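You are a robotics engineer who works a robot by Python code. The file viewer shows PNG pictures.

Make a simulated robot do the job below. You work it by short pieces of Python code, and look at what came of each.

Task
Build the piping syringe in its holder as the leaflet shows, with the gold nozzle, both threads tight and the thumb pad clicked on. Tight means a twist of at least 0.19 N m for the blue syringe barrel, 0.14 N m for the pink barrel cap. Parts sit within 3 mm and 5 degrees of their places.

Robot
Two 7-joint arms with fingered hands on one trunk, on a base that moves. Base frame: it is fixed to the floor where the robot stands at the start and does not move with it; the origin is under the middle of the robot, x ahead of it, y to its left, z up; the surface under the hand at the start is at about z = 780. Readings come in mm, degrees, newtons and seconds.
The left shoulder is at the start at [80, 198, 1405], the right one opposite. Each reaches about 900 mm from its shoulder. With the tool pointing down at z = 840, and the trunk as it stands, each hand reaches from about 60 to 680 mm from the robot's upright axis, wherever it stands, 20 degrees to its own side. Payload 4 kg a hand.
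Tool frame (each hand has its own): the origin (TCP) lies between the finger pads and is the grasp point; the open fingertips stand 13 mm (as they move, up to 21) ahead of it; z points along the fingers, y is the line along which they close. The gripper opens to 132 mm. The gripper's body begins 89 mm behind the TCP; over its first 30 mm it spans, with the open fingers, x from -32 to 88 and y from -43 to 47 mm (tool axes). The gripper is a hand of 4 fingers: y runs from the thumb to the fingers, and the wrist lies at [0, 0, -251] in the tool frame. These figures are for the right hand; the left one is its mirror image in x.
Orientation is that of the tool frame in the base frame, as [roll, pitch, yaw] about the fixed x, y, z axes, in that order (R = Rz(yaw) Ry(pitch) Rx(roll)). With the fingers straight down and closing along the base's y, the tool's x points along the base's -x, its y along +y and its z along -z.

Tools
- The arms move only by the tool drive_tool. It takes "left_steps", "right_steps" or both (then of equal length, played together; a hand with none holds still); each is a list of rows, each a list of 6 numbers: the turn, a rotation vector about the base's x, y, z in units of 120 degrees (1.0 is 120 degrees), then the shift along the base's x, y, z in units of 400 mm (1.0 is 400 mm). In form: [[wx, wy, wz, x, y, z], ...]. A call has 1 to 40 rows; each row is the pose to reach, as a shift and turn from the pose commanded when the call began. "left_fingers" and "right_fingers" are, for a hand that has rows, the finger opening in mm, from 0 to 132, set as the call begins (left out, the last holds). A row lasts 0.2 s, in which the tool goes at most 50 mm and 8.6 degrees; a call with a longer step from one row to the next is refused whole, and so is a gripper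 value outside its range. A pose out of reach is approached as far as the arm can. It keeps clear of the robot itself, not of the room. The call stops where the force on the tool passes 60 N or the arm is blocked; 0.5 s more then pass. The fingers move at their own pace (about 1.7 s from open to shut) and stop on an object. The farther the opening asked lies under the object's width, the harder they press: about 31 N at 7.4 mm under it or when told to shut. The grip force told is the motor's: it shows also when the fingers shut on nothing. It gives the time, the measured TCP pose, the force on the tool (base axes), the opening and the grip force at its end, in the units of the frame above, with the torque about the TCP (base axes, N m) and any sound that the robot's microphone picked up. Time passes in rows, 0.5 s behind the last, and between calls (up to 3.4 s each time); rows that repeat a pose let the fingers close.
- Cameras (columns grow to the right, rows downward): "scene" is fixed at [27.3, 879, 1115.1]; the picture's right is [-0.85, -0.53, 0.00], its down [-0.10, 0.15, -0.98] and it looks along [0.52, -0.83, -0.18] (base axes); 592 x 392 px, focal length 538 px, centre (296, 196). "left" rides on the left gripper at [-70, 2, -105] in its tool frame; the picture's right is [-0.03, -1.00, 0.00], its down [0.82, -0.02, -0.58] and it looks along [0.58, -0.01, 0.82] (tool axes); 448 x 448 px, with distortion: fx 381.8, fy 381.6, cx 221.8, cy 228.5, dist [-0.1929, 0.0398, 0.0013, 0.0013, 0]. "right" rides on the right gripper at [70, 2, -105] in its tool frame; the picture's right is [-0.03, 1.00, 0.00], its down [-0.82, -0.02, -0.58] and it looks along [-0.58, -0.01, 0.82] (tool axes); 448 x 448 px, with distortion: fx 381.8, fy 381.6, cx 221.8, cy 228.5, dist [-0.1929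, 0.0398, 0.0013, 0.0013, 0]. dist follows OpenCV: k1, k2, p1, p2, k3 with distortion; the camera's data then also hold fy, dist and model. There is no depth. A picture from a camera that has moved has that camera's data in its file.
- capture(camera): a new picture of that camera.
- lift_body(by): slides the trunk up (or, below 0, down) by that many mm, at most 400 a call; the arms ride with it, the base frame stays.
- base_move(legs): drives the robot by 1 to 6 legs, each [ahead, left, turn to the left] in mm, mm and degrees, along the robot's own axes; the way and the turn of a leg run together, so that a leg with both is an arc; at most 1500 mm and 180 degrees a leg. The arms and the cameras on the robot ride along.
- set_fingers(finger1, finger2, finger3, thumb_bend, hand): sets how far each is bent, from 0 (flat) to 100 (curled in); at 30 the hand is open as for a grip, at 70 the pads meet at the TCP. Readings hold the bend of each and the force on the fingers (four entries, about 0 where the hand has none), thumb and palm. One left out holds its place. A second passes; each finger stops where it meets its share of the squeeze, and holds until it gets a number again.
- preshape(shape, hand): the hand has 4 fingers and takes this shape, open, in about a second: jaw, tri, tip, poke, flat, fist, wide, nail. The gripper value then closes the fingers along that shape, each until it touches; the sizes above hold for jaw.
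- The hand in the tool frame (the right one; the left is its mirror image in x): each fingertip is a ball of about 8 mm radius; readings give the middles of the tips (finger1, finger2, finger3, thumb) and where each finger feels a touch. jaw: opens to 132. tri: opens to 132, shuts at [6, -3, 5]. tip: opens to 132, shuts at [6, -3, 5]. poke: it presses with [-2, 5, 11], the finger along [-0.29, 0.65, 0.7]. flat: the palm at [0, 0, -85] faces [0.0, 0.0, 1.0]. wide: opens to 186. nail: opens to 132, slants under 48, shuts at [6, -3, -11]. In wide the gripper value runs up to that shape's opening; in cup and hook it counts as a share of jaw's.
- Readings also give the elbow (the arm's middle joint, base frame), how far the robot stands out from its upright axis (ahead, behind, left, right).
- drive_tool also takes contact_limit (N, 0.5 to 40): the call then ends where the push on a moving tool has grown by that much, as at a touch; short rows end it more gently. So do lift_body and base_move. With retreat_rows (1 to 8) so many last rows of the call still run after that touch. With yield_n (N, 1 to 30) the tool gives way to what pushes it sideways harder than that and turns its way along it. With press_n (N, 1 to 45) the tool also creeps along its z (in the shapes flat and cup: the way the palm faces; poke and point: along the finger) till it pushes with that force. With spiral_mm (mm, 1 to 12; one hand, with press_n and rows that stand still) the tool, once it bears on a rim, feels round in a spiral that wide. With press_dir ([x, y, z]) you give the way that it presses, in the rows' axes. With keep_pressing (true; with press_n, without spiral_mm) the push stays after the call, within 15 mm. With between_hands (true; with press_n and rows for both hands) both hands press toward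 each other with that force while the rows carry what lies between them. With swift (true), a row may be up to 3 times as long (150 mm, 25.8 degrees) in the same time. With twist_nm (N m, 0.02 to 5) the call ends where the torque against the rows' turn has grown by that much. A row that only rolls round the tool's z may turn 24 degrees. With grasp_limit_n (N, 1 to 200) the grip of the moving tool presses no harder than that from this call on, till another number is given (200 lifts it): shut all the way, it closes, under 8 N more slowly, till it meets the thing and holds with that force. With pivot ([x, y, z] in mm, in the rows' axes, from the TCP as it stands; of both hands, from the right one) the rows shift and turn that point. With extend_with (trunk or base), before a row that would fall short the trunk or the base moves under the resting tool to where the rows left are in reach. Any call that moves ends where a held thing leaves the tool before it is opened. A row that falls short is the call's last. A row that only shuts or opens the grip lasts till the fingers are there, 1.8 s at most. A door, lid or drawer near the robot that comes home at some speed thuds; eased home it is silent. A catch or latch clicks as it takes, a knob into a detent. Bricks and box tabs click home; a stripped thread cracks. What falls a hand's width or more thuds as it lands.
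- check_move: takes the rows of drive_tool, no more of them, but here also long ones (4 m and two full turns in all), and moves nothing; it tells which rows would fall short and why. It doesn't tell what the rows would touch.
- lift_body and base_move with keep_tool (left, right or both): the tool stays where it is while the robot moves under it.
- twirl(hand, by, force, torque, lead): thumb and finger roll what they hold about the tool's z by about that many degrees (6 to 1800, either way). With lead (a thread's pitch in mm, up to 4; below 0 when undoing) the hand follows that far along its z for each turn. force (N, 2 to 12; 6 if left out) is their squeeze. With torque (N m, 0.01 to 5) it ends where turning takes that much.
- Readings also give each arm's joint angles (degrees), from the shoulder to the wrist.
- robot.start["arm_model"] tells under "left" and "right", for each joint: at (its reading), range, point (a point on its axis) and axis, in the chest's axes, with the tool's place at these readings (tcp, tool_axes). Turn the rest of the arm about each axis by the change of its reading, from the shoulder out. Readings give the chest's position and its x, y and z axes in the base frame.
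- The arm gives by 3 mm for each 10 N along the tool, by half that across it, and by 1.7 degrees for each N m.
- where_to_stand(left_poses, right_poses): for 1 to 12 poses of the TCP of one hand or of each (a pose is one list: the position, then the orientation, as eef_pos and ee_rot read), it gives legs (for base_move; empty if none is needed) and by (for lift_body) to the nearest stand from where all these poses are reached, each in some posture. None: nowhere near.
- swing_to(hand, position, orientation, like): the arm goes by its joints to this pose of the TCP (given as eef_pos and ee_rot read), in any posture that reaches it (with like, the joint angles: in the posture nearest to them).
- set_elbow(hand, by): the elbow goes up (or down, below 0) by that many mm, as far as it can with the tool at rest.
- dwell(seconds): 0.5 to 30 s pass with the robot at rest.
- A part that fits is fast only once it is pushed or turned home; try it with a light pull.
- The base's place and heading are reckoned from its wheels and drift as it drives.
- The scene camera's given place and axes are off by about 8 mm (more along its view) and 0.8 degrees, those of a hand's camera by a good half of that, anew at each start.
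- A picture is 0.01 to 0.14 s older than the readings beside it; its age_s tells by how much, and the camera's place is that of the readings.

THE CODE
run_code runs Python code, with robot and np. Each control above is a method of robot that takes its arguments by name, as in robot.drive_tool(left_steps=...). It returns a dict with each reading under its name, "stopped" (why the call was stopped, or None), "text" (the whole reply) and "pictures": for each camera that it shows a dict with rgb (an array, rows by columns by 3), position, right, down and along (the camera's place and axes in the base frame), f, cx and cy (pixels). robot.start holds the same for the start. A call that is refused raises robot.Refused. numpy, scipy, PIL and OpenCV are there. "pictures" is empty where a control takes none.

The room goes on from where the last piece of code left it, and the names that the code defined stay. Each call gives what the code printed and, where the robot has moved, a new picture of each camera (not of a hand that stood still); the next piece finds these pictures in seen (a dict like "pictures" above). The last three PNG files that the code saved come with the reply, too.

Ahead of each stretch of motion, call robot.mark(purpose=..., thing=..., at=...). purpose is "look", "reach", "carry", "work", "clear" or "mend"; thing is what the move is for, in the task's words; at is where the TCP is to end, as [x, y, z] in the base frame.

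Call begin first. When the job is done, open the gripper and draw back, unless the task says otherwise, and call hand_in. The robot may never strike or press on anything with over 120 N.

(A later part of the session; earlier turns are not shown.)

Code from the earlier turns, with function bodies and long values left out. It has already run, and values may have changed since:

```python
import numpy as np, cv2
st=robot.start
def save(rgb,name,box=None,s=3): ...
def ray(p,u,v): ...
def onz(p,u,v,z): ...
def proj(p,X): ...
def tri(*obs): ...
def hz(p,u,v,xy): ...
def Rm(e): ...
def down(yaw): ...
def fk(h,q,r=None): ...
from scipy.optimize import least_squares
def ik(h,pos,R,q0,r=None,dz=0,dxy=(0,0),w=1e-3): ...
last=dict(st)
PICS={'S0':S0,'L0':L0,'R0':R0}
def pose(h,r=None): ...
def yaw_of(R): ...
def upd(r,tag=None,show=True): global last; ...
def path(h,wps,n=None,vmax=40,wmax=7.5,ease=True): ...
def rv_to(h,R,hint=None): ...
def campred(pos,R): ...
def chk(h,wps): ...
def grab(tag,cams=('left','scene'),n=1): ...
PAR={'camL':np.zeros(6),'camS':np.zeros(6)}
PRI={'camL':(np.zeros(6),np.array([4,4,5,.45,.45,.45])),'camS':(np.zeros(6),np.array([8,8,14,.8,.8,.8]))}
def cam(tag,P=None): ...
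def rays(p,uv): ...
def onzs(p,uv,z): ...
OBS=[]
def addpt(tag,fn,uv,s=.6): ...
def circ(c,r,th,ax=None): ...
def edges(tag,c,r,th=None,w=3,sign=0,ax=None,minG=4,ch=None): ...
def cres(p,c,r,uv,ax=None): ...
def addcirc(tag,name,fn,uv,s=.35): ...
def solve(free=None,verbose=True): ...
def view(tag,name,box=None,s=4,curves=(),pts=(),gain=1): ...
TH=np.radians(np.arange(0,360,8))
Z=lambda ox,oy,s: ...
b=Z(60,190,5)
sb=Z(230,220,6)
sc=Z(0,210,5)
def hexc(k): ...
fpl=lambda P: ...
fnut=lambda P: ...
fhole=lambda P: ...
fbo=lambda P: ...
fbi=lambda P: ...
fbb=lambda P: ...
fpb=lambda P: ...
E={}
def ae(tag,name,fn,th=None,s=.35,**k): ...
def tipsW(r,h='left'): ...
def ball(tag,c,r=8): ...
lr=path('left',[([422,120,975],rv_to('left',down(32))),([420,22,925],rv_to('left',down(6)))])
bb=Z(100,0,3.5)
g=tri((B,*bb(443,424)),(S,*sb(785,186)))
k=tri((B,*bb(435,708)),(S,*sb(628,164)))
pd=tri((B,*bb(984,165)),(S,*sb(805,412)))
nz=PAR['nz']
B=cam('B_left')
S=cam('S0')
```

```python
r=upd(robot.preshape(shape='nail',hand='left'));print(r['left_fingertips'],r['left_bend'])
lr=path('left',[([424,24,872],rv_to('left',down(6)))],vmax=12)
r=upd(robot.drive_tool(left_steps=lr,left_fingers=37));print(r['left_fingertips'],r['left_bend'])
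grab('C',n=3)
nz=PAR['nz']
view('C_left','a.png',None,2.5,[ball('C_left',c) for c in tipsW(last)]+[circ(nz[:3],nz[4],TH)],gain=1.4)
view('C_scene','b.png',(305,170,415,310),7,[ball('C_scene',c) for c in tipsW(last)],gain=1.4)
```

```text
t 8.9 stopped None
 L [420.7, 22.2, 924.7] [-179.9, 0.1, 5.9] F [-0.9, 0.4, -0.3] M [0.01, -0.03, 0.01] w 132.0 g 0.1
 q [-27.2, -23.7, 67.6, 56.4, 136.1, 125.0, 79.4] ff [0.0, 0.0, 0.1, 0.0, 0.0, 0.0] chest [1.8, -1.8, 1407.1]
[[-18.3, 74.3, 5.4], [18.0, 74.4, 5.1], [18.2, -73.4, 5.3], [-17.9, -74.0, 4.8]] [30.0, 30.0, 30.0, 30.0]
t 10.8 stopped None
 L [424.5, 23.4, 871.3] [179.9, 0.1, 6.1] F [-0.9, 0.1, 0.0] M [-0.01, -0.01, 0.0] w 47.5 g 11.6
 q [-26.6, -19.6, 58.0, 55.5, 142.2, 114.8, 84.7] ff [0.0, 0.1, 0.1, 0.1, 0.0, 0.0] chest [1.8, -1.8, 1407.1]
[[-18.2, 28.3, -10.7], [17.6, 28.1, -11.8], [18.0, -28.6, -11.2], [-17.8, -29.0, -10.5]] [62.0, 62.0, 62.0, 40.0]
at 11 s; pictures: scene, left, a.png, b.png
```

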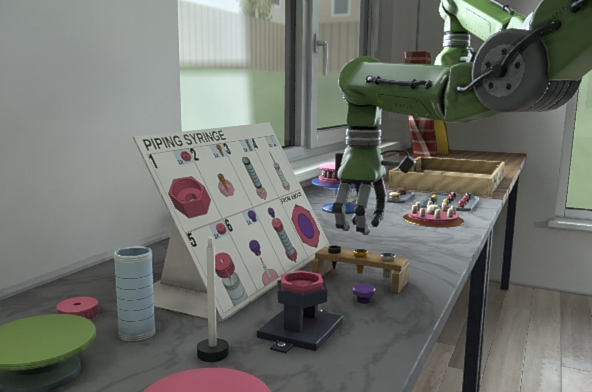

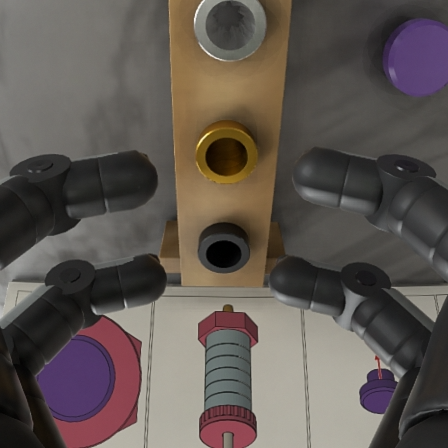

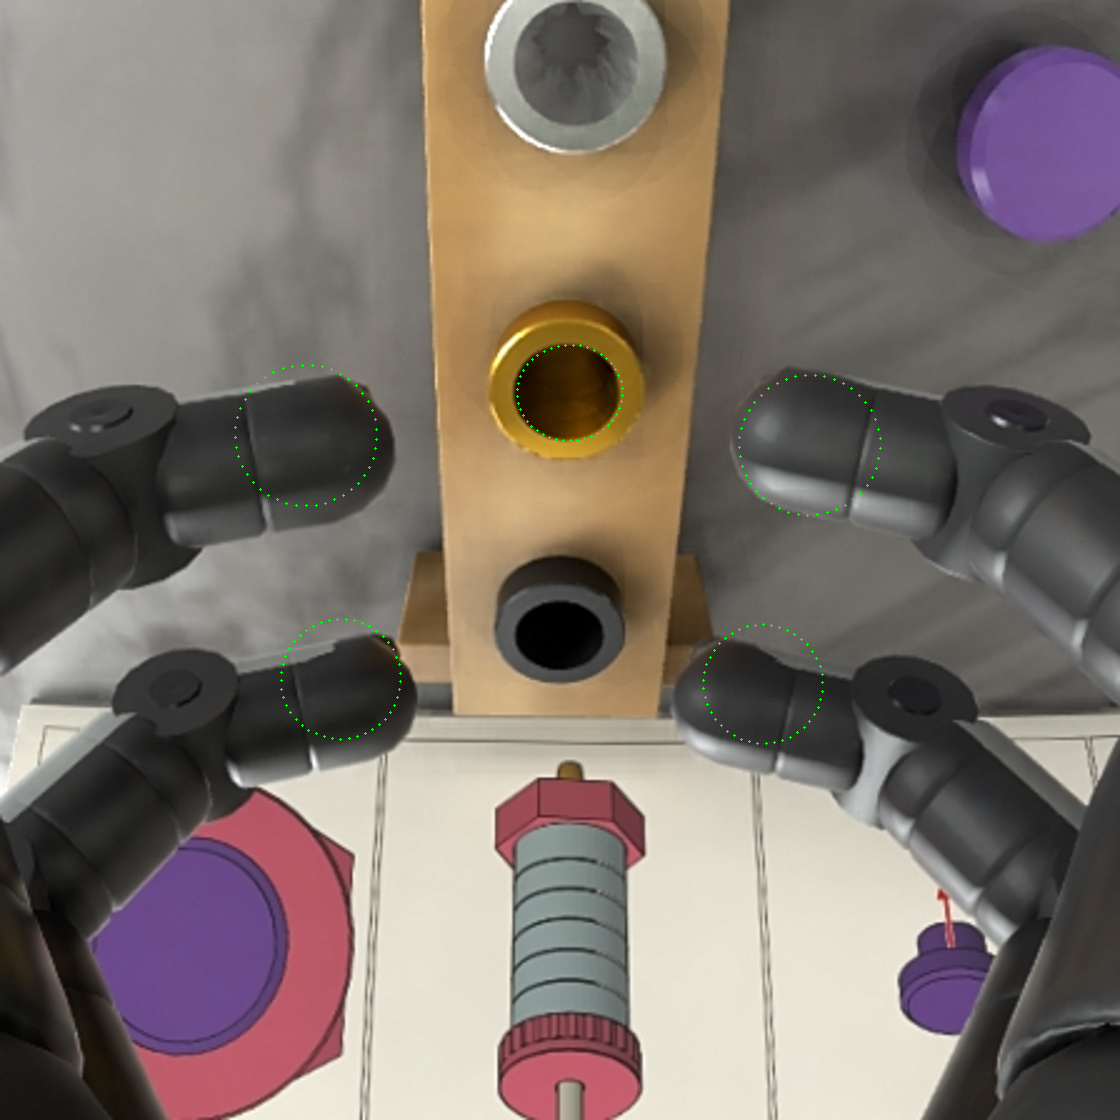

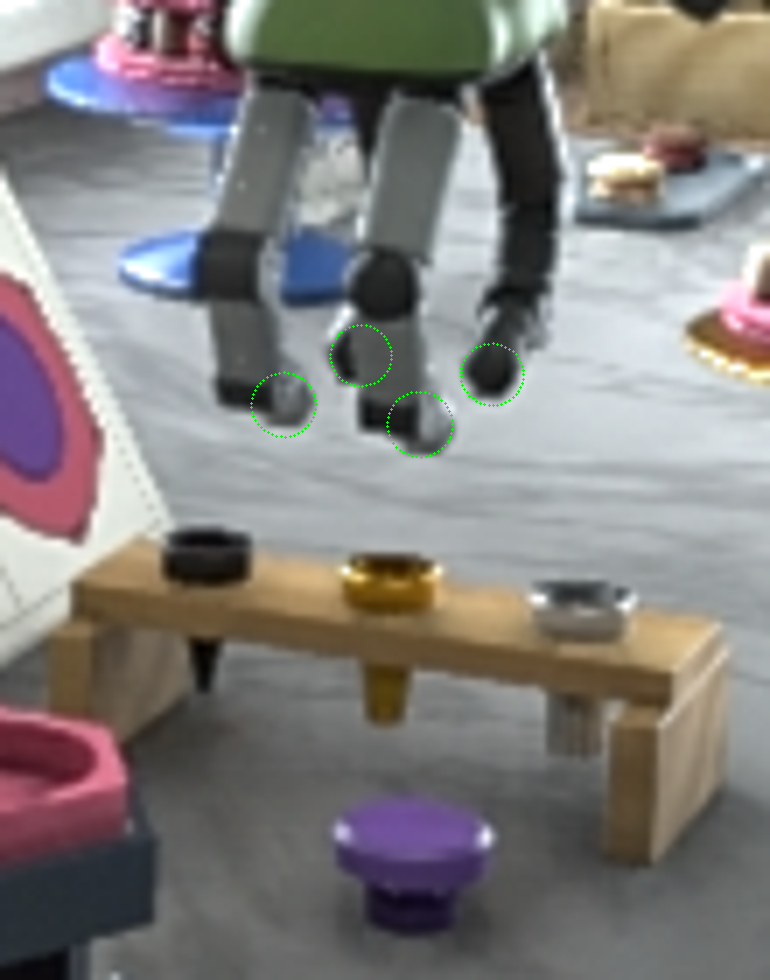

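```python
r=robot.capture(camera='left');print(r['text'])
```

```text
taken
at 11 s; pictures: none, as the robot has not moved
```

```python
r=upd(robot.dwell(seconds=0.5));print(r['text'])
grab('C',n=3)
view('C_left','a.png',(60,100,400,340),3.5,[ball('C_left',c) for c in tipsW(last)]+[circ(nz[:3],nz[4],TH)],gain=1.6)
```

```text
t 11.5 stopped None
 L [424.4, 23.4, 871.3] [179.9, 0.1, 6.1] F [1.1, -0.5, -0.9] M [0.0, 0.0, -0.02] w 36.8 g 0.1
 q [-26.6, -19.7, 58.0, 55.5, 142.2, 114.8, 84.7] ff [0.0, 0.0, 0.0, 0.1, 0.0, 0.1] chest [1.9, -1.8, 1407.1]
clock: 11.5
left_eef_pos: [424.4, 23.4, 871.3]
left_ee_rot: [179.9, 0.1, 6.1]
left_force: [1.1, -0.5, -0.9]
left_mean force: [0.03, -0.17, 0.29]
left_moment: [0.0, 0.0, -0.02]
left_width: 36.8
left_grip_force: 0.1
left_shape: nail
left_bend: [63.0, 63.0, 63.0, 47.0]
left_finger forces: [0.0, 0.0, 0.0, 0.1, 0.0, 0.1]
left_fingertips: [[-18.2, 25.8, -10.6], [17.6, 26.4, -11.7], [18.3, -26.0, -10.6], [-17.4, -27.7, -9.7]]
left_joint angles: [-26.6, -19.7, 58.0, 55.5, 142.2, 114.8, 84.7]
left_elbow: [149.9, 165.1, 1142.7]
right_eef_pos: [407.2, -443.5, 1065.1]
right_ee_rot: [179.7, -0.1, 135.2]
right_force: [-0.7, -0.3, -0.6]
right_mean force: [0.21, 0.03, 0.03]
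right_moment: [-0.01, 0.01, 0.01]
right_width: 131.9
right_grip_force: 0.2
right_shape: jaw
right_bend: [30.0, 30.0, 30.0, 30.0]
right_finger forces: [0.1, 0.0, 0.0, 0.1, 0.0, 0.1]
right_fingertips: [[17.7, 73.7, 4.5], [-18.3, 74.2, 5.0], [-17.9, -73.5, 5.0], [17.4, -74.6, 4.3]]
right_joint angles: [37.0, -18.4, 86.6, 47.4, 66.8, -155.4, -15.6]
right_elbow: [173.8, -268.5, 1215.7]
trunk travel left (down, up): [-814.0, 26.0]
robot x, y, heading: [-1.1, 3.1, 0.1]
stands out: [485.0, 275.0, 298.0, 520.0]
chest position: [1.9, -1.8, 1407.1]
chest axes: [[1.0, 0.0, -0.0016], [0.0, 1.0, 0.0009], [0.0016, -0.0009, 1.0]]
at 11 s; pictures: scene, left, a.png
```

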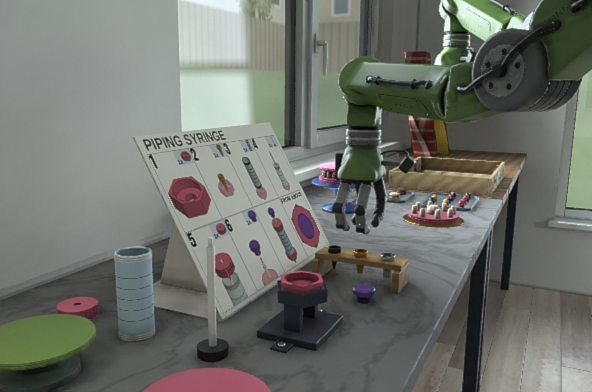

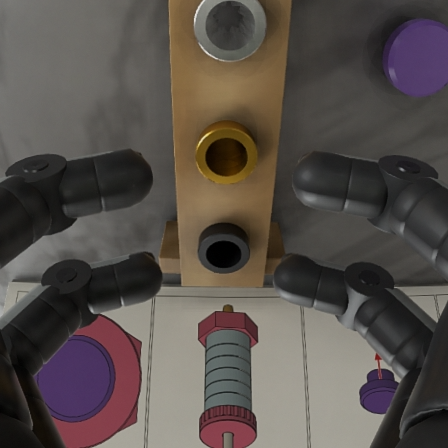

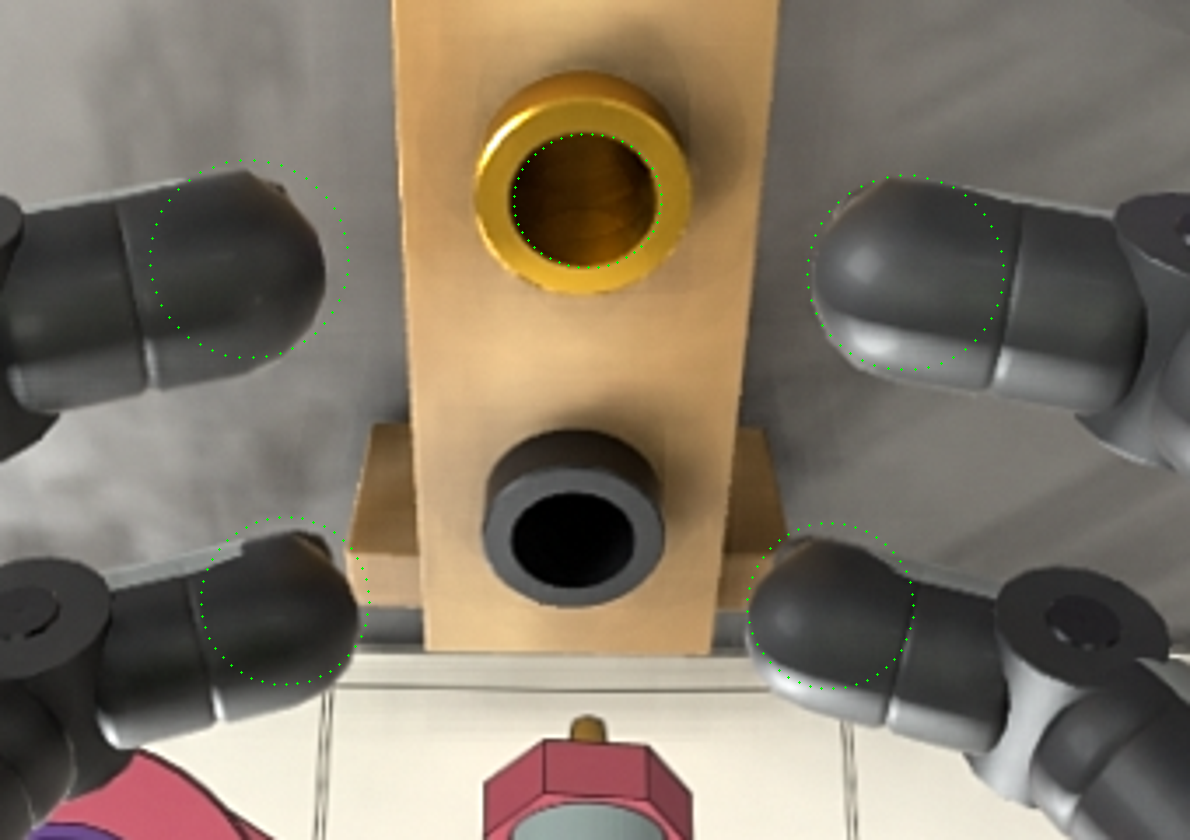

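```python
ae('C_left','nzi',lambda P:(P['nz'][:3],P['nz'][4]),sign=1,w=2.5)
c35=Z(60,100,3.5)
addpt('C_left','bk',c35(573,540))
# fingertip outlines (hand-picked on the enlarged picture)
PAR['rb']=np.array([7.7]);PRI['rb']=(np.array([7.8]),np.array([.4]))
def addball(tag,c,uvs,s=.6):
    uvs=np.array(uvs)
    def f(P):
        p=cam(tag,P);d=rays(p,uvs);d/=np.linalg.norm(d,axis=1)[:,None];v=c-p['position']
        return (np.linalg.norm(np.cross(d,v),axis=1)-P['rb'][0])/s/np.sqrt(len(uvs)/2)
    OBS.append((tag,'ball',f))
T=tipsW(last)
addball('C_left',T[0],[c35(*x) for x in [(326,272),(315,228),(308,325),(270,362),(290,197)]])
addball('C_left',T[1],[c35(*x) for x in [(359,615),(348,574),(345,664),(312,695)]])
addball('C_left',T[2],[c35(*x) for x in [(748,618),(760,575),(763,672),(795,700)]])
addball('C_left',T[3],[c35(*x) for x in [(813,268),(826,222),(830,328),(868,364),(850,196)]])
solve()
nz=PAR['nz'];C=cam('C_left')
print(onzs(C,[c35(426,652),c35(713,654)],828), onzs(C,[c35(474,195),c35(691,195)],nz[2]-1))
print(tri((C,*c35(713,654)),(cam('S0'),*sb(513,205))), hz(C,*c35(583,69),nz[:3]-[12.9,1.3,0]))
```

```text
C_left nzi 60
camL [ 2.03  1.46  2.52  0.22 -0.52  0.36] +- [0.5 0.4 1.1 0.1 0.2 0.2]
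camS [-5.46  5.57  1.61 -0.36  0.58 -0.38] +- [2.8 3.4 3.7 0.2 0.2 0.2]
s1 [411.55 195.15 781.63] +- [0.8 0.7 2.8]
s2 [397.7  321.45 782.03] +- [0.5 0.7 1.6]
nut [404.55 258.9  854.47  24.67  32.86   6.23] +- [0.3 0.3 1.1 0.1 0.2 0.4]
pltop [463.09 384.11 932.82] +- [0.6 1.  1.1]
plb [788.92  20.52] +- [1.4 0.2]
bar [591.51 394.82 896.64  24.79  21.02] +- [1.1 1.6 1.2 0.2 0.2]
leaf [515.95 301.04 779.47] +- [1.7 1.7 2.6]
c1 [354.91 302.72 785.3 ] +- [0.4 0.4 1.5]
c2 [365.73 205.17 786.95] +- [0.6 0.8 1.7]
tz [776.57] +- [1.5]
hole [842.14   9.72] +- [1.2 0.1]
nz [421.31  25.82 834.38  12.46   8.52] +- [0.6 0.3 1.3 0.1 0.1]
bk [471.03  30.69 834.24] +- [1.2 0.4 1.7]
pad [373.11 111.72 799.02  18.75] +- [0.3 0.6 1.7 0.2]
rb [7.69] +- [0.2]
[('A_left', 'bari', 3.5), ('S0', 'bari', 4.1), ('S0', 'baro', 4.6), ('S0', 'plb', 3.2), ('B_left', 'nzo', 3.1), ('B_left', 'pad', 4.1)]
[[500.9  11.6 828. ]
 [495.8  55.2 828. ]] [[422.4  13.1 833.4]
 [419.3  38.1 833.4]]
(array([498.3,  55.9, 823.6]), [1.1972337127225936, 1.1972337127223354]) [408.5  24.1 825.5]
at 11 s; pictures: none, as the robot has not moved
```

```python
def line(d,n,rv=(0,0,0)):
    return [list(map(float,np.r_[np.array(rv)/120*(i+1)/n,np.array(d,float)/400*(i+1)/n])) for i in range(n)]
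def row(d,rv=(0,0,0)): return list(map(float,np.r_[np.array(rv,float)/120,np.array(d,float)/400]))
robot.mark(purpose='reach',thing='gold nozzle',at=[439.1,26.7,824])
lr=path('left',[([437,26.3,850],rv_to('left',down(6))*.8),([439.1,26.7,832],rv_to('left',down(6)))],vmax=12)
r=upd(robot.drive_tool(left_steps=lr,left_fingers=32))
p,_=pose('left');d=np.array([439.1,26.7,820])-p
r=upd(robot.drive_tool(left_steps=[row([d[0],d[1],-k]) for k in np.arange(1.5,-d[2]+.1,1.5)],contact_limit=2.5));print(r['left_fingertips'],r.get('left_mean force'))
grab('D',n=2)
view('D_left','a.png',(60,60,400,340),3.5,[ball('D_left',c,7.7) for c in tipsW(last)]+[circ(nz[:3],nz[4],TH)],gain=1.6)
view('D_scene','b.png',(305,190,415,310),8,gain=1.4)
```

```text
t 13.0 stopped None
 L [438.5, 28.0, 831.7] [179.9, 0.2, 6.1] F [0.0, 0.5, 0.2] M [0.0, -0.01, -0.02] w 30.9 g 0.1
 q [-25.2, -13.3, 50.0, 51.3, 146.3, 106.7, 87.4] ff [0.0, 0.1, 0.0, 0.0, 0.0, 0.0] chest [2.1, -1.8, 1407.1]
t 15.3 stopped stopped in row 7 (left hand): the force on the tool changed by as much as was asked; the commanded pose now lies on the row's line, as far along as the tool got
 L [440.8, 26.4, 823.3] [179.9, 0.1, 6.1] F [0.0, 0.2, 0.2] M [-0.01, -0.01, 0.02] w 30.9 g 0.0
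 q [-25.4, -12.0, 48.2, 50.5, 147.2, 104.8, 88.4] ff [0.1, 0.0, 0.0, 0.0, 0.0, 0.0] chest [2.2, -1.9, 1407.1]
[[-17.6, 24.0, -11.0], [17.8, 24.3, -11.0], [18.5, -23.7, -12.1], [-17.3, -23.5, -11.2]] None
at 15 s; pictures: scene, left, a.png, b.png
```

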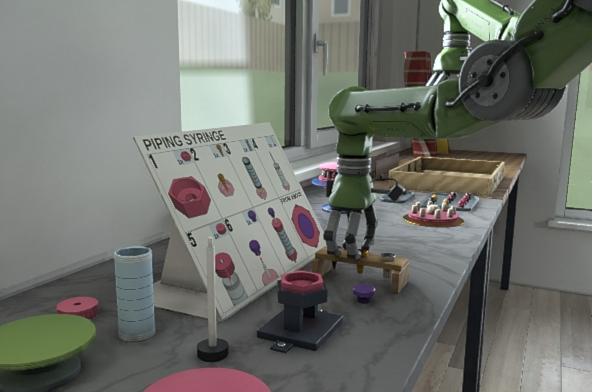

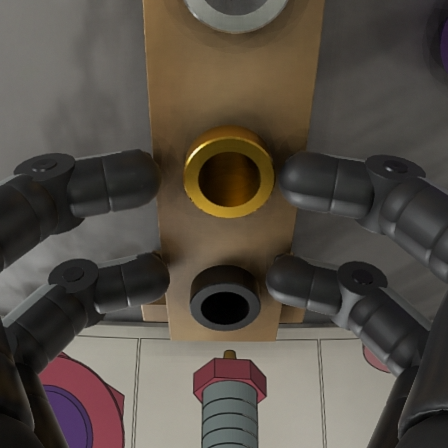

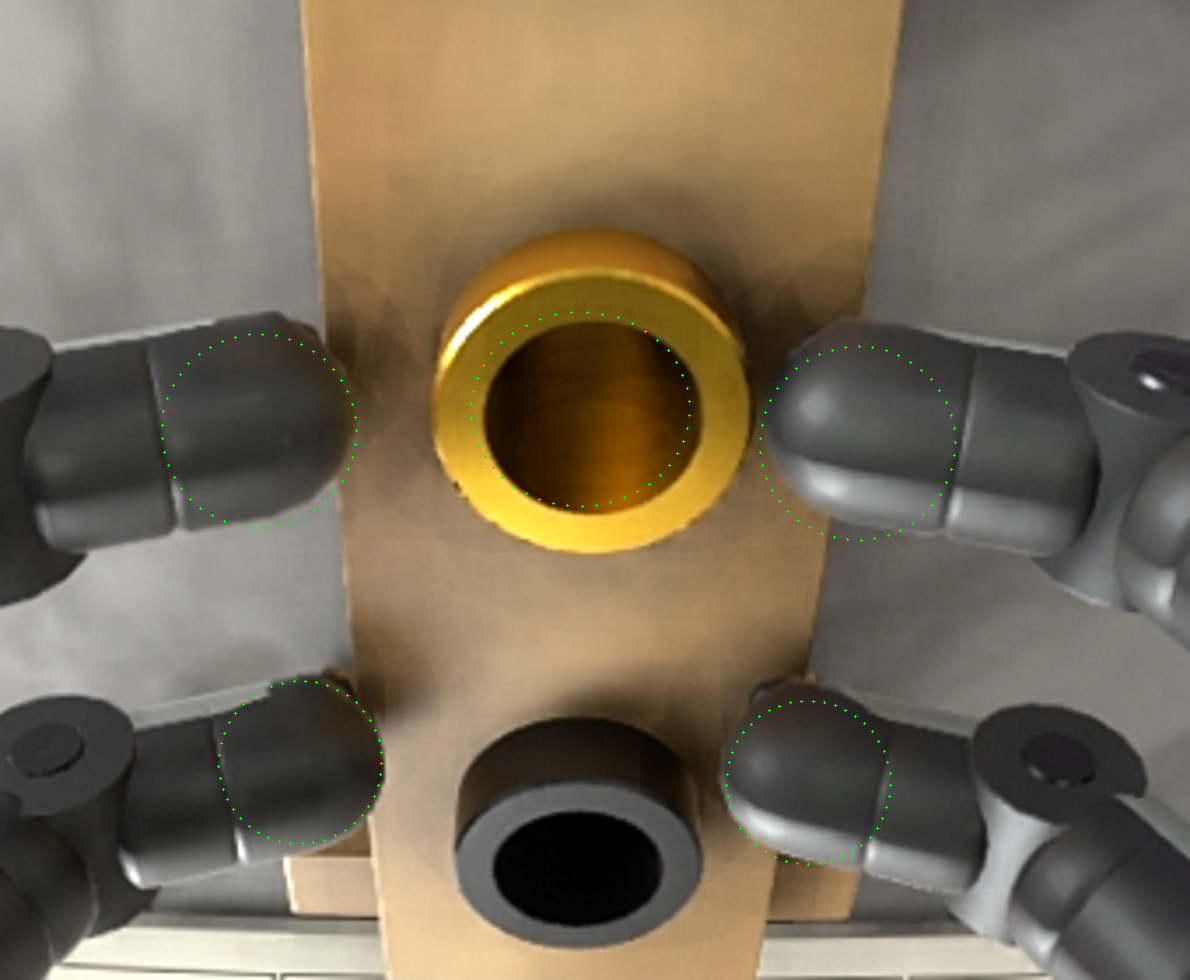

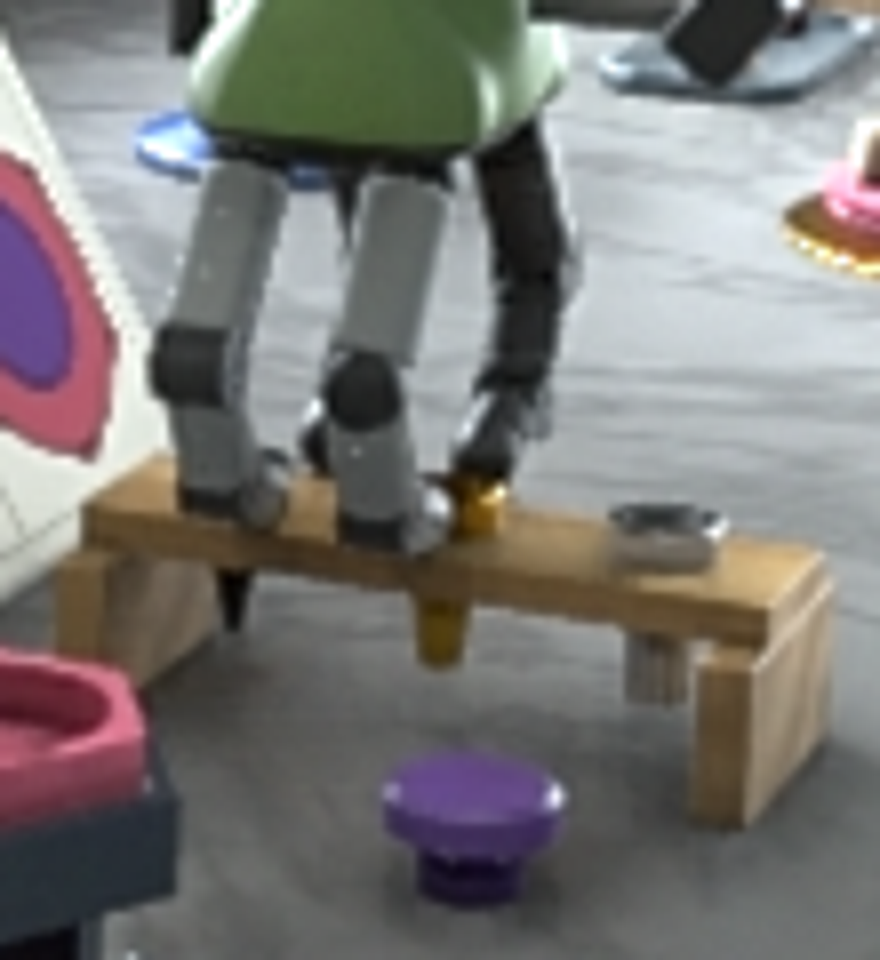

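```python
r=upd(robot.drive_tool(left_steps=[row([-0.9,2.2,0.2])]))
r=upd(robot.drive_tool(left_steps=[row([0,0,0])]*3,left_fingers=19.5,grasp_limit_n=12));print(r['left_fingertips'],r.get('left_mean force'));print([l for l in r['text'].split('\n') if 'touch' in l])
grab('E',n=2)
view('E_left','a.png',(60,60,400,340),3.5,[ball('E_left',c,7.7) for c in tipsW(last)],gain=1.6)
```

```text
t 15.7 stopped None
 L [437.9, 28.3, 823.3] [179.9, 0.1, 6.0] F [0.6, 0.3, 1.1] M [0.03, -0.04, 0.01] w 30.9 g 0.0
 q [-25.1, -12.5, 48.4, 50.9, 147.2, 104.8, 88.2] ff [0.0, 0.1, 0.4, 0.0, 0.2, 0.1] chest [1.8, -1.9, 1407.1]
t 16.8 stopped None
 L [437.6, 28.3, 823.0] [179.9, 0.1, 6.1] F [-1.8, 0.4, 0.1] M [0.0, -0.03, 0.02] w 17.4 g 3.5
 q [-25.1, -12.5, 48.4, 50.9, 147.2, 104.7, 88.2] ff [7.5, 0.6, 0.5, 0.0, 7.5, 0.0] chest [1.8, -1.8, 1407.1]
[[-18.3, 17.4, -11.3], [18.0, 9.1, -16.2], [18.6, -8.7, -16.0], [-17.8, -17.8, -10.6]] [-0.17, 0.08, 0.49]
['left_touch: [[-17.2, 12.3, -11.0], [24.0, 4.5, -13.6], [24.6, -5.5, -15.6], [-17.2, -13.1, -10.5]]']
at 17 s; pictures: scene, left, a.png
```

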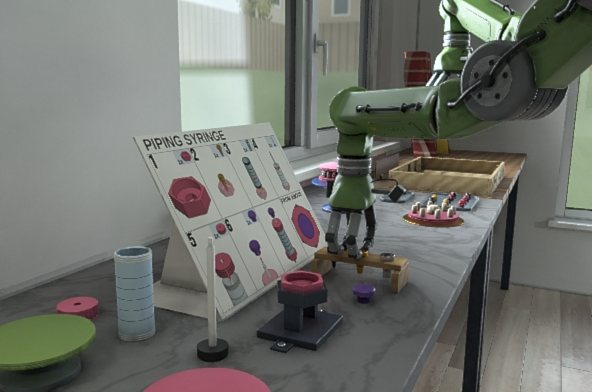

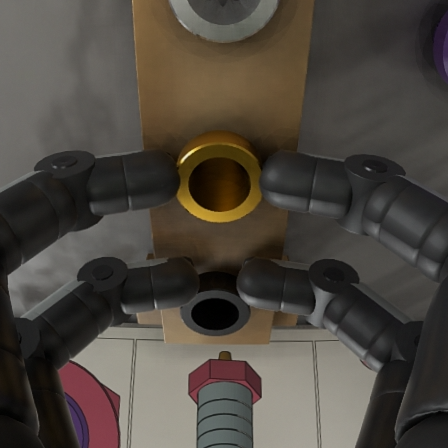

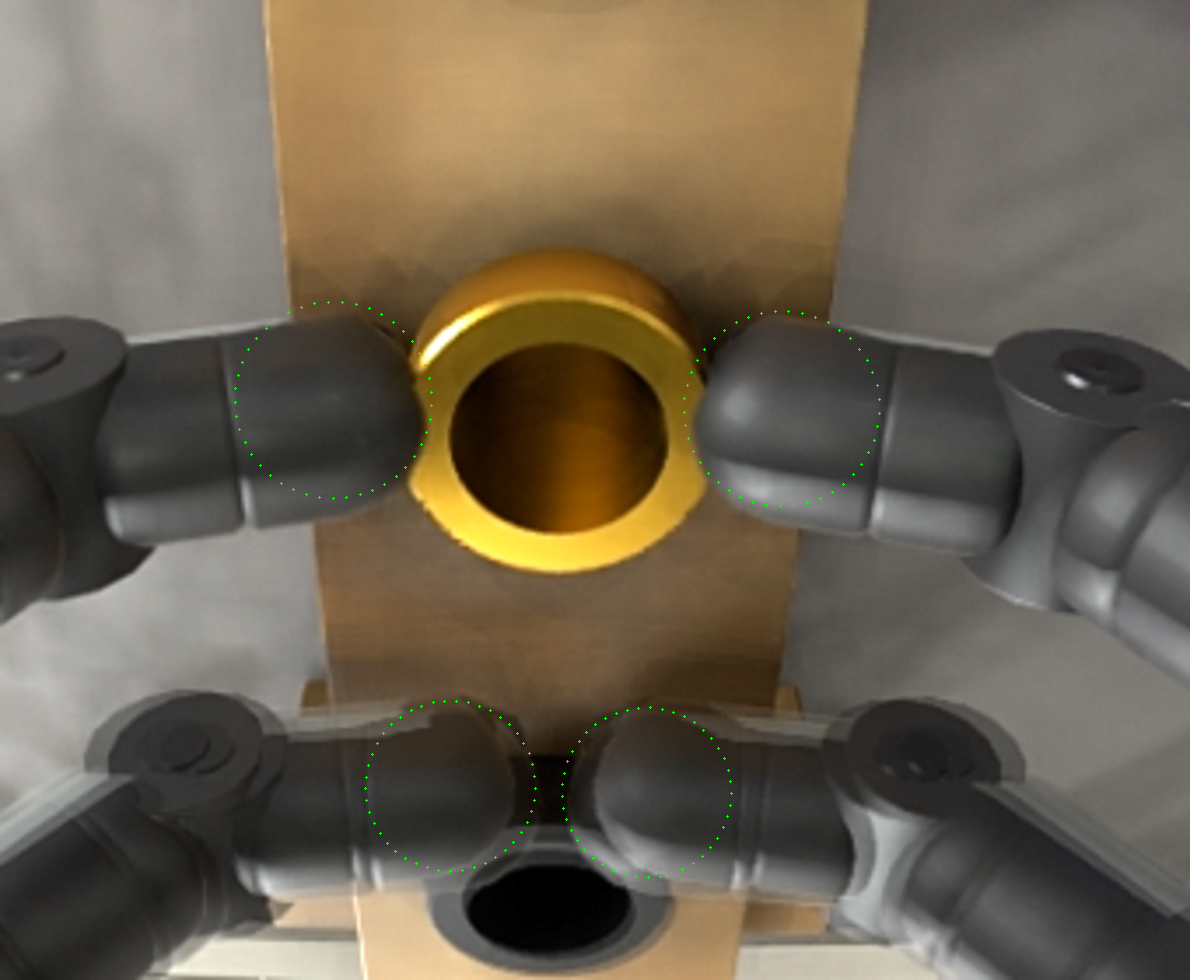

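```python
robot.mark(purpose='carry',thing='gold nozzle',at=[422,261,856])
r=upd(robot.drive_tool(left_steps=[row([0,0,z]) for z in (3,8,15,23,32,42,52,60)]));print(r['left_fingertips'])
grab('F',n=1)
view('F_left','a.png',(60,60,400,340),3.5,[ball('F_left',c,7.7) for c in tipsW(last)],gain=1.6)
view('F_scene','b.png',(305,170,415,310),7,gain=1.4)
```

```text
t 19.2 stopped None
 L [437.2, 26.8, 882.3] [179.9, 0.0, 6.0] F [0.3, 1.1, -0.1] M [-0.02, 0.03, 0.01] w 19.8 g 2.1
 q [-25.3, -17.3, 57.7, 54.9, 141.0, 116.9, 82.2] ff [1.6, 0.0, 0.0, 0.0, 1.6, 0.0] chest [1.9, -1.8, 1407.1]
[[-18.4, 18.6, -10.8], [17.9, 16.7, -10.6], [17.9, -16.6, -10.8], [-17.9, -18.9, -10.3]]
at 19 s; pictures: scene, left, a.png, b.png
```

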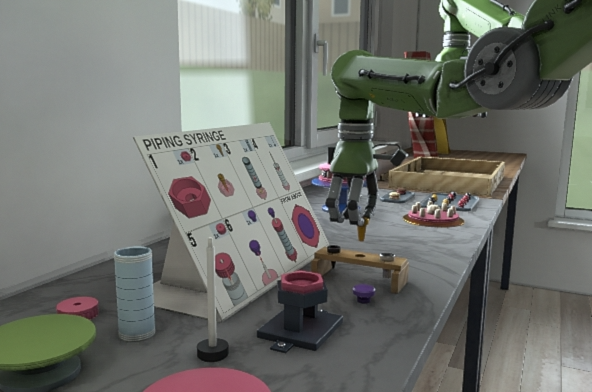

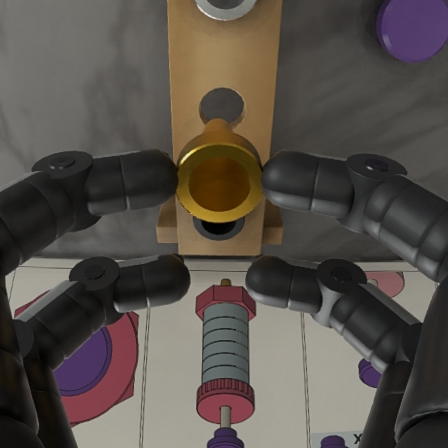

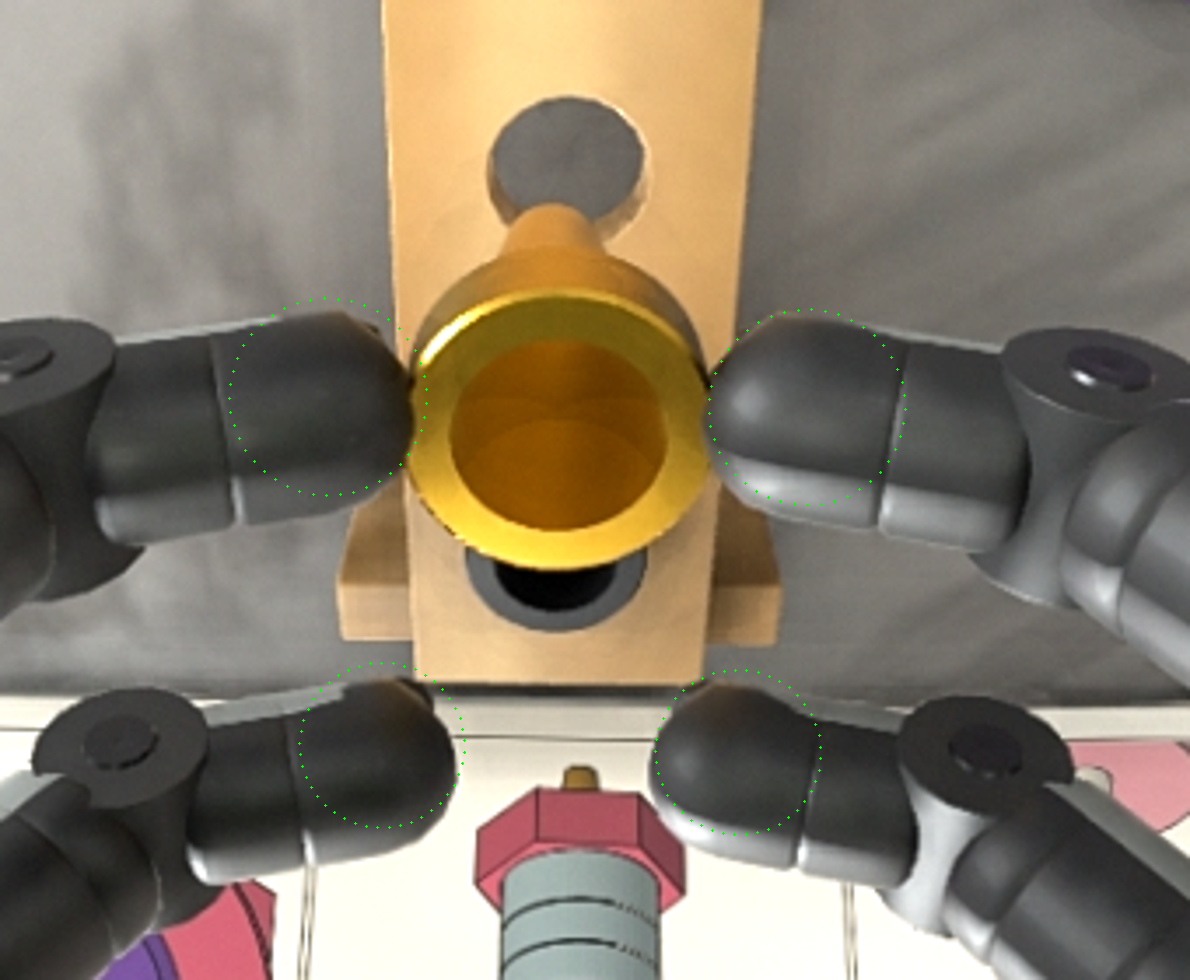

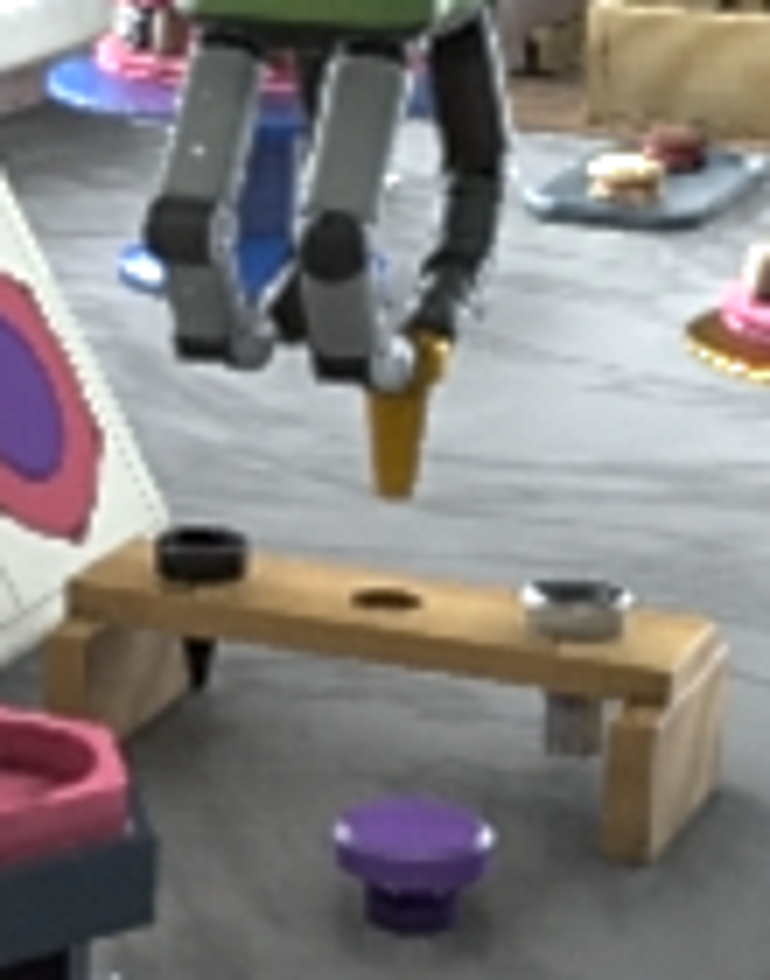

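```python
def fitc(tag,c0,r,th=None,fixz=False,ax=None,it=2,**k):
    c=np.array(c0,float)
    for i in range(it):
        e=edges(tag,c,r,th=th,ax=ax,**k)
        if fixz:
            s=least_squares(lambda x:cres(cam(tag),np.r_[x,c[2]],r,e,ax),c[:2],loss='soft_l1',f_scale=.3);c=np.r_[s.x,c[2]]
        else:
            s=least_squares(lambda x:cres(cam(tag),x,r,e,ax),c,loss='soft_l1',f_scale=.3);c=s.x
    return c,e,float(np.std(s.fun))
def intool(tag,X): p,R=PICS[tag]['tcp'];return R.inv().apply(np.array(X)-p)
c60=Z(60,60,3.5)
g0=onzs(cam('F_left'),c60(559,435),last['left_eef_pos'][2]+11.2)[0]
c,e,sd=fitc('F_left',g0,8.52,sign=1,w=2.5);NZ=intool('F_left',c);print(c,sd,NZ,intool('F_left',g0))
print('tip',intool('F_left',tri((cam('F_left'),*c60(553,232)),(cam('F_scene'),305+393/7,170+494/7))[0]))
NZ=intool('F_left',g0)
Rt=down(15);tgt=np.r_[PAR['nut'][:2],903]-Rt.apply(NZ);print(tgt)
lr=path('left',[([435,70,900],rv_to('left',Rt)*.2),([tgt[0]+2,tgt[1]-35,903],rv_to('left',Rt)*.9),(tgt,rv_to('left',Rt))],vmax=28)
print(len(lr),robot.check_move(left_steps=lr)['text'].split('\n')[0])
r=upd(robot.drive_tool(left_steps=lr))
grab('G',n=2)
n=PAR['nut']
view('G_left','a.png',(90,20,350,260),4.5,[circ(*fnut(PAR),TH),circ(*fhole(PAR),TH),circ(pose('left')[0]+pose('left')[1].apply(NZ),8.52,TH)],gain=1.5)
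view('G_scene','b.png',(255,200,355,320),8,gain=1.4)
```

```text
[422.   24.6 893.9] 0.27937275211234175 [-15.3   0.6 -11.6] [-15.5   0.5 -11.2]
tip [-16.3   1.5  30.1]
[419.4 263.4 891.8]
11 every row is in reach
t 22.6 stopped None
 L [420.3, 263.2, 892.5] [-179.6, 0.1, 15.1] F [-0.6, -0.2, -0.1] M [0.02, 0.0, -0.01] w 19.9 g 1.0
 q [11.0, -30.8, 64.9, 62.2, 139.6, 118.7, 53.9] ff [2.1, 0.0, 0.0, 0.1, 2.2, 0.1] chest [1.9, -1.1, 1410.8]
at 23 s; pictures: scene, left, a.png, b.png
```

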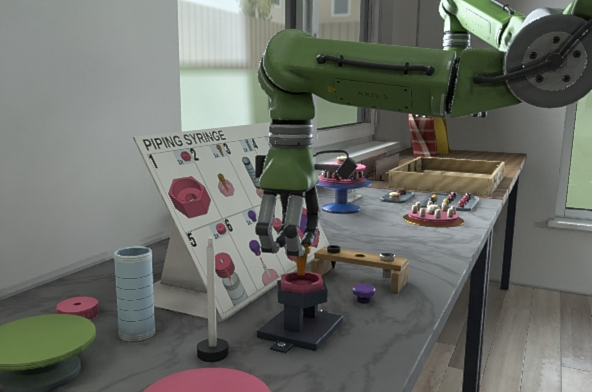

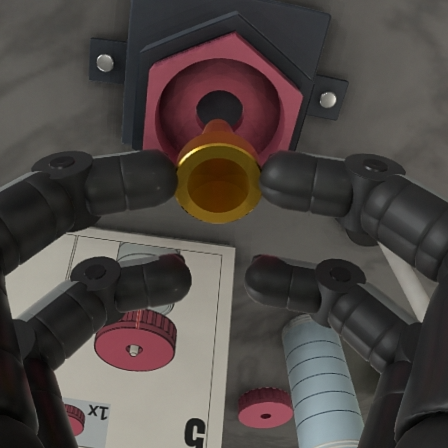

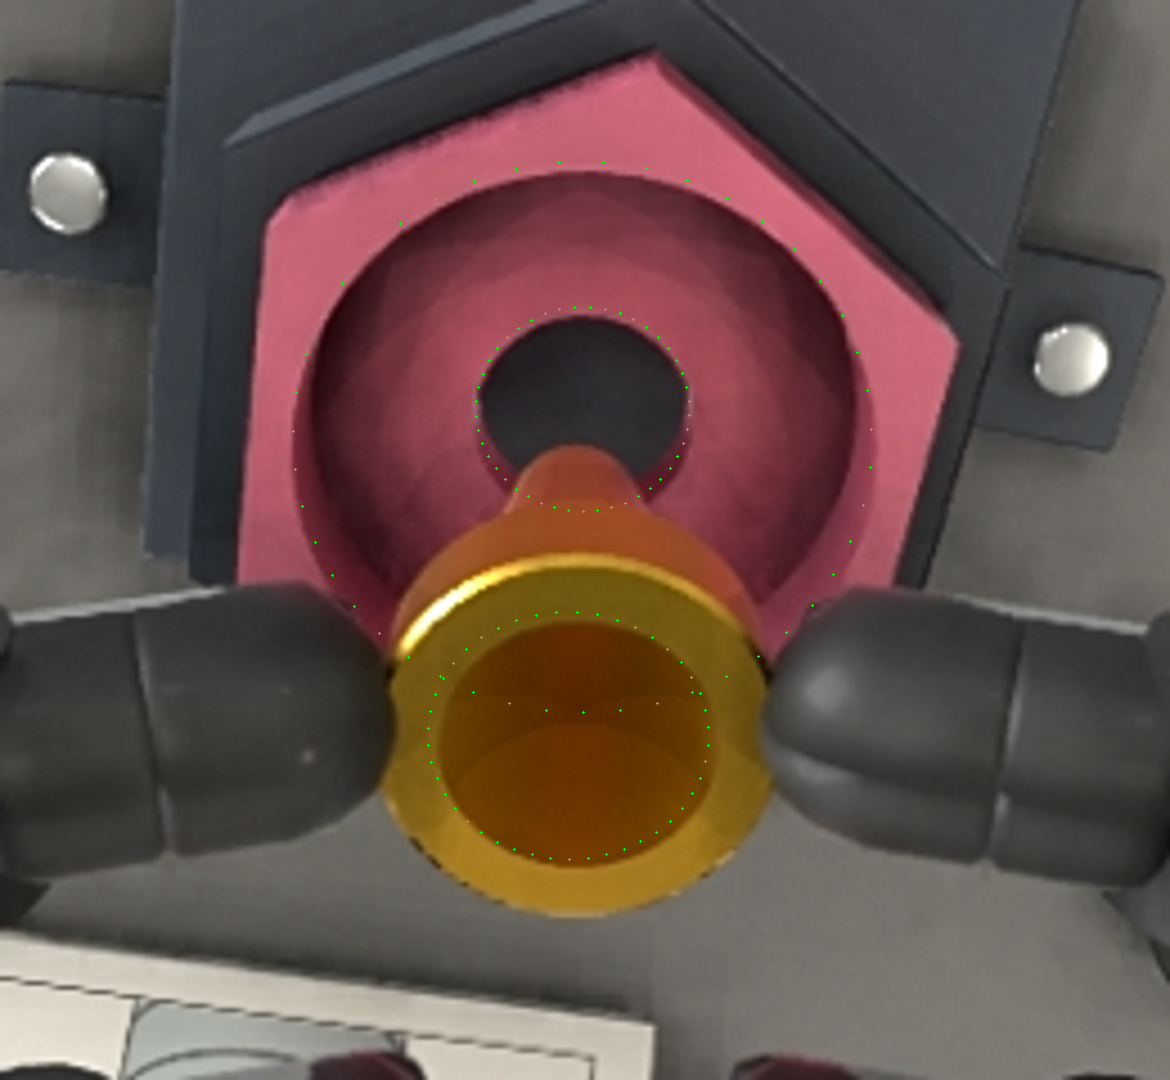

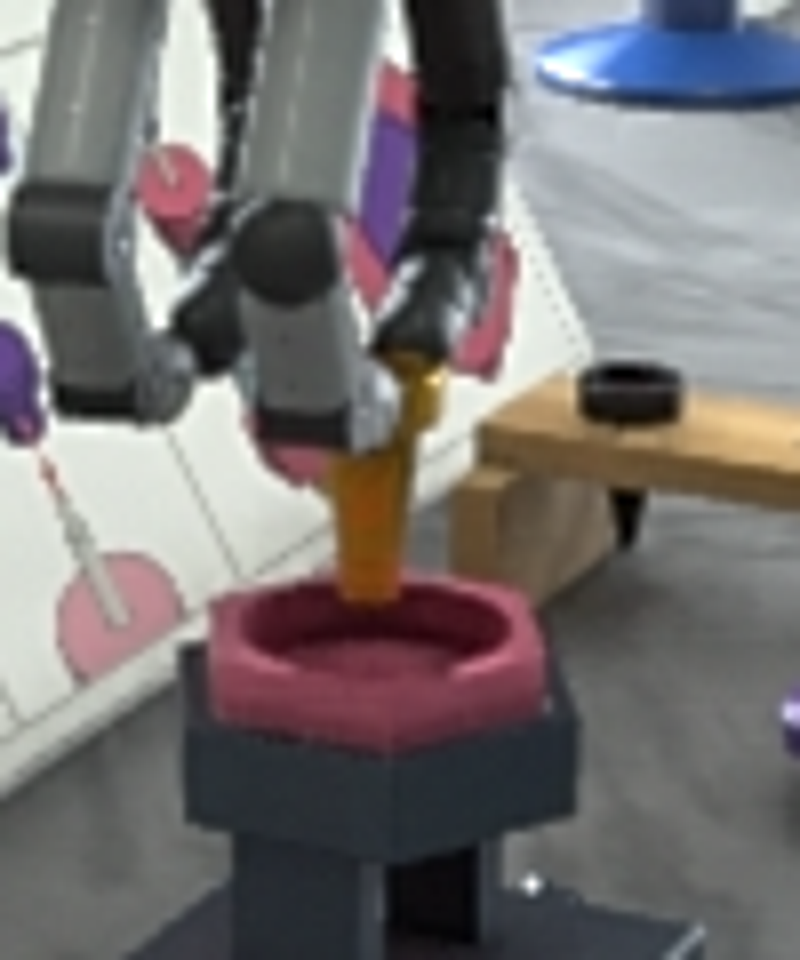

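```python
r=upd(robot.drive_tool(left_steps=[row([-0.3,-0.2,-z]) for z in (5,10,15,20,25,29,33,36,38,39.5,41)],contact_limit=2.5));print(r['left_fingertips'])
grab('H',n=2)
view('H_left','a.png',(70,40,370,300),4,gain=1.5)
view('H_scene','b.png',(255,220,355,340),8,gain=1.4)
```

```text
t 25.6 stopped stopped in row 11 (left hand): the force on the tool changed by as much as was asked; the commanded pose now lies on the row's line, as far along as the tool got
 L [419.3, 265.0, 853.5] [-179.6, 0.1, 15.1] F [-0.6, -0.9, 0.0] M [-0.01, 0.02, 0.01] w 19.5 g 2.2
 q [11.0, -27.5, 58.0, 60.6, 143.6, 111.2, 57.9] ff [2.6, 0.1, 0.0, 0.1, 2.4, 0.1] chest [2.1, -1.0, 1410.8]
[[-18.4, 18.6, -10.8], [18.1, 15.6, -10.9], [17.5, -15.9, -10.7], [-17.5, -17.5, -11.0]]
at 26 s; pictures: scene, left, a.png, b.png
```

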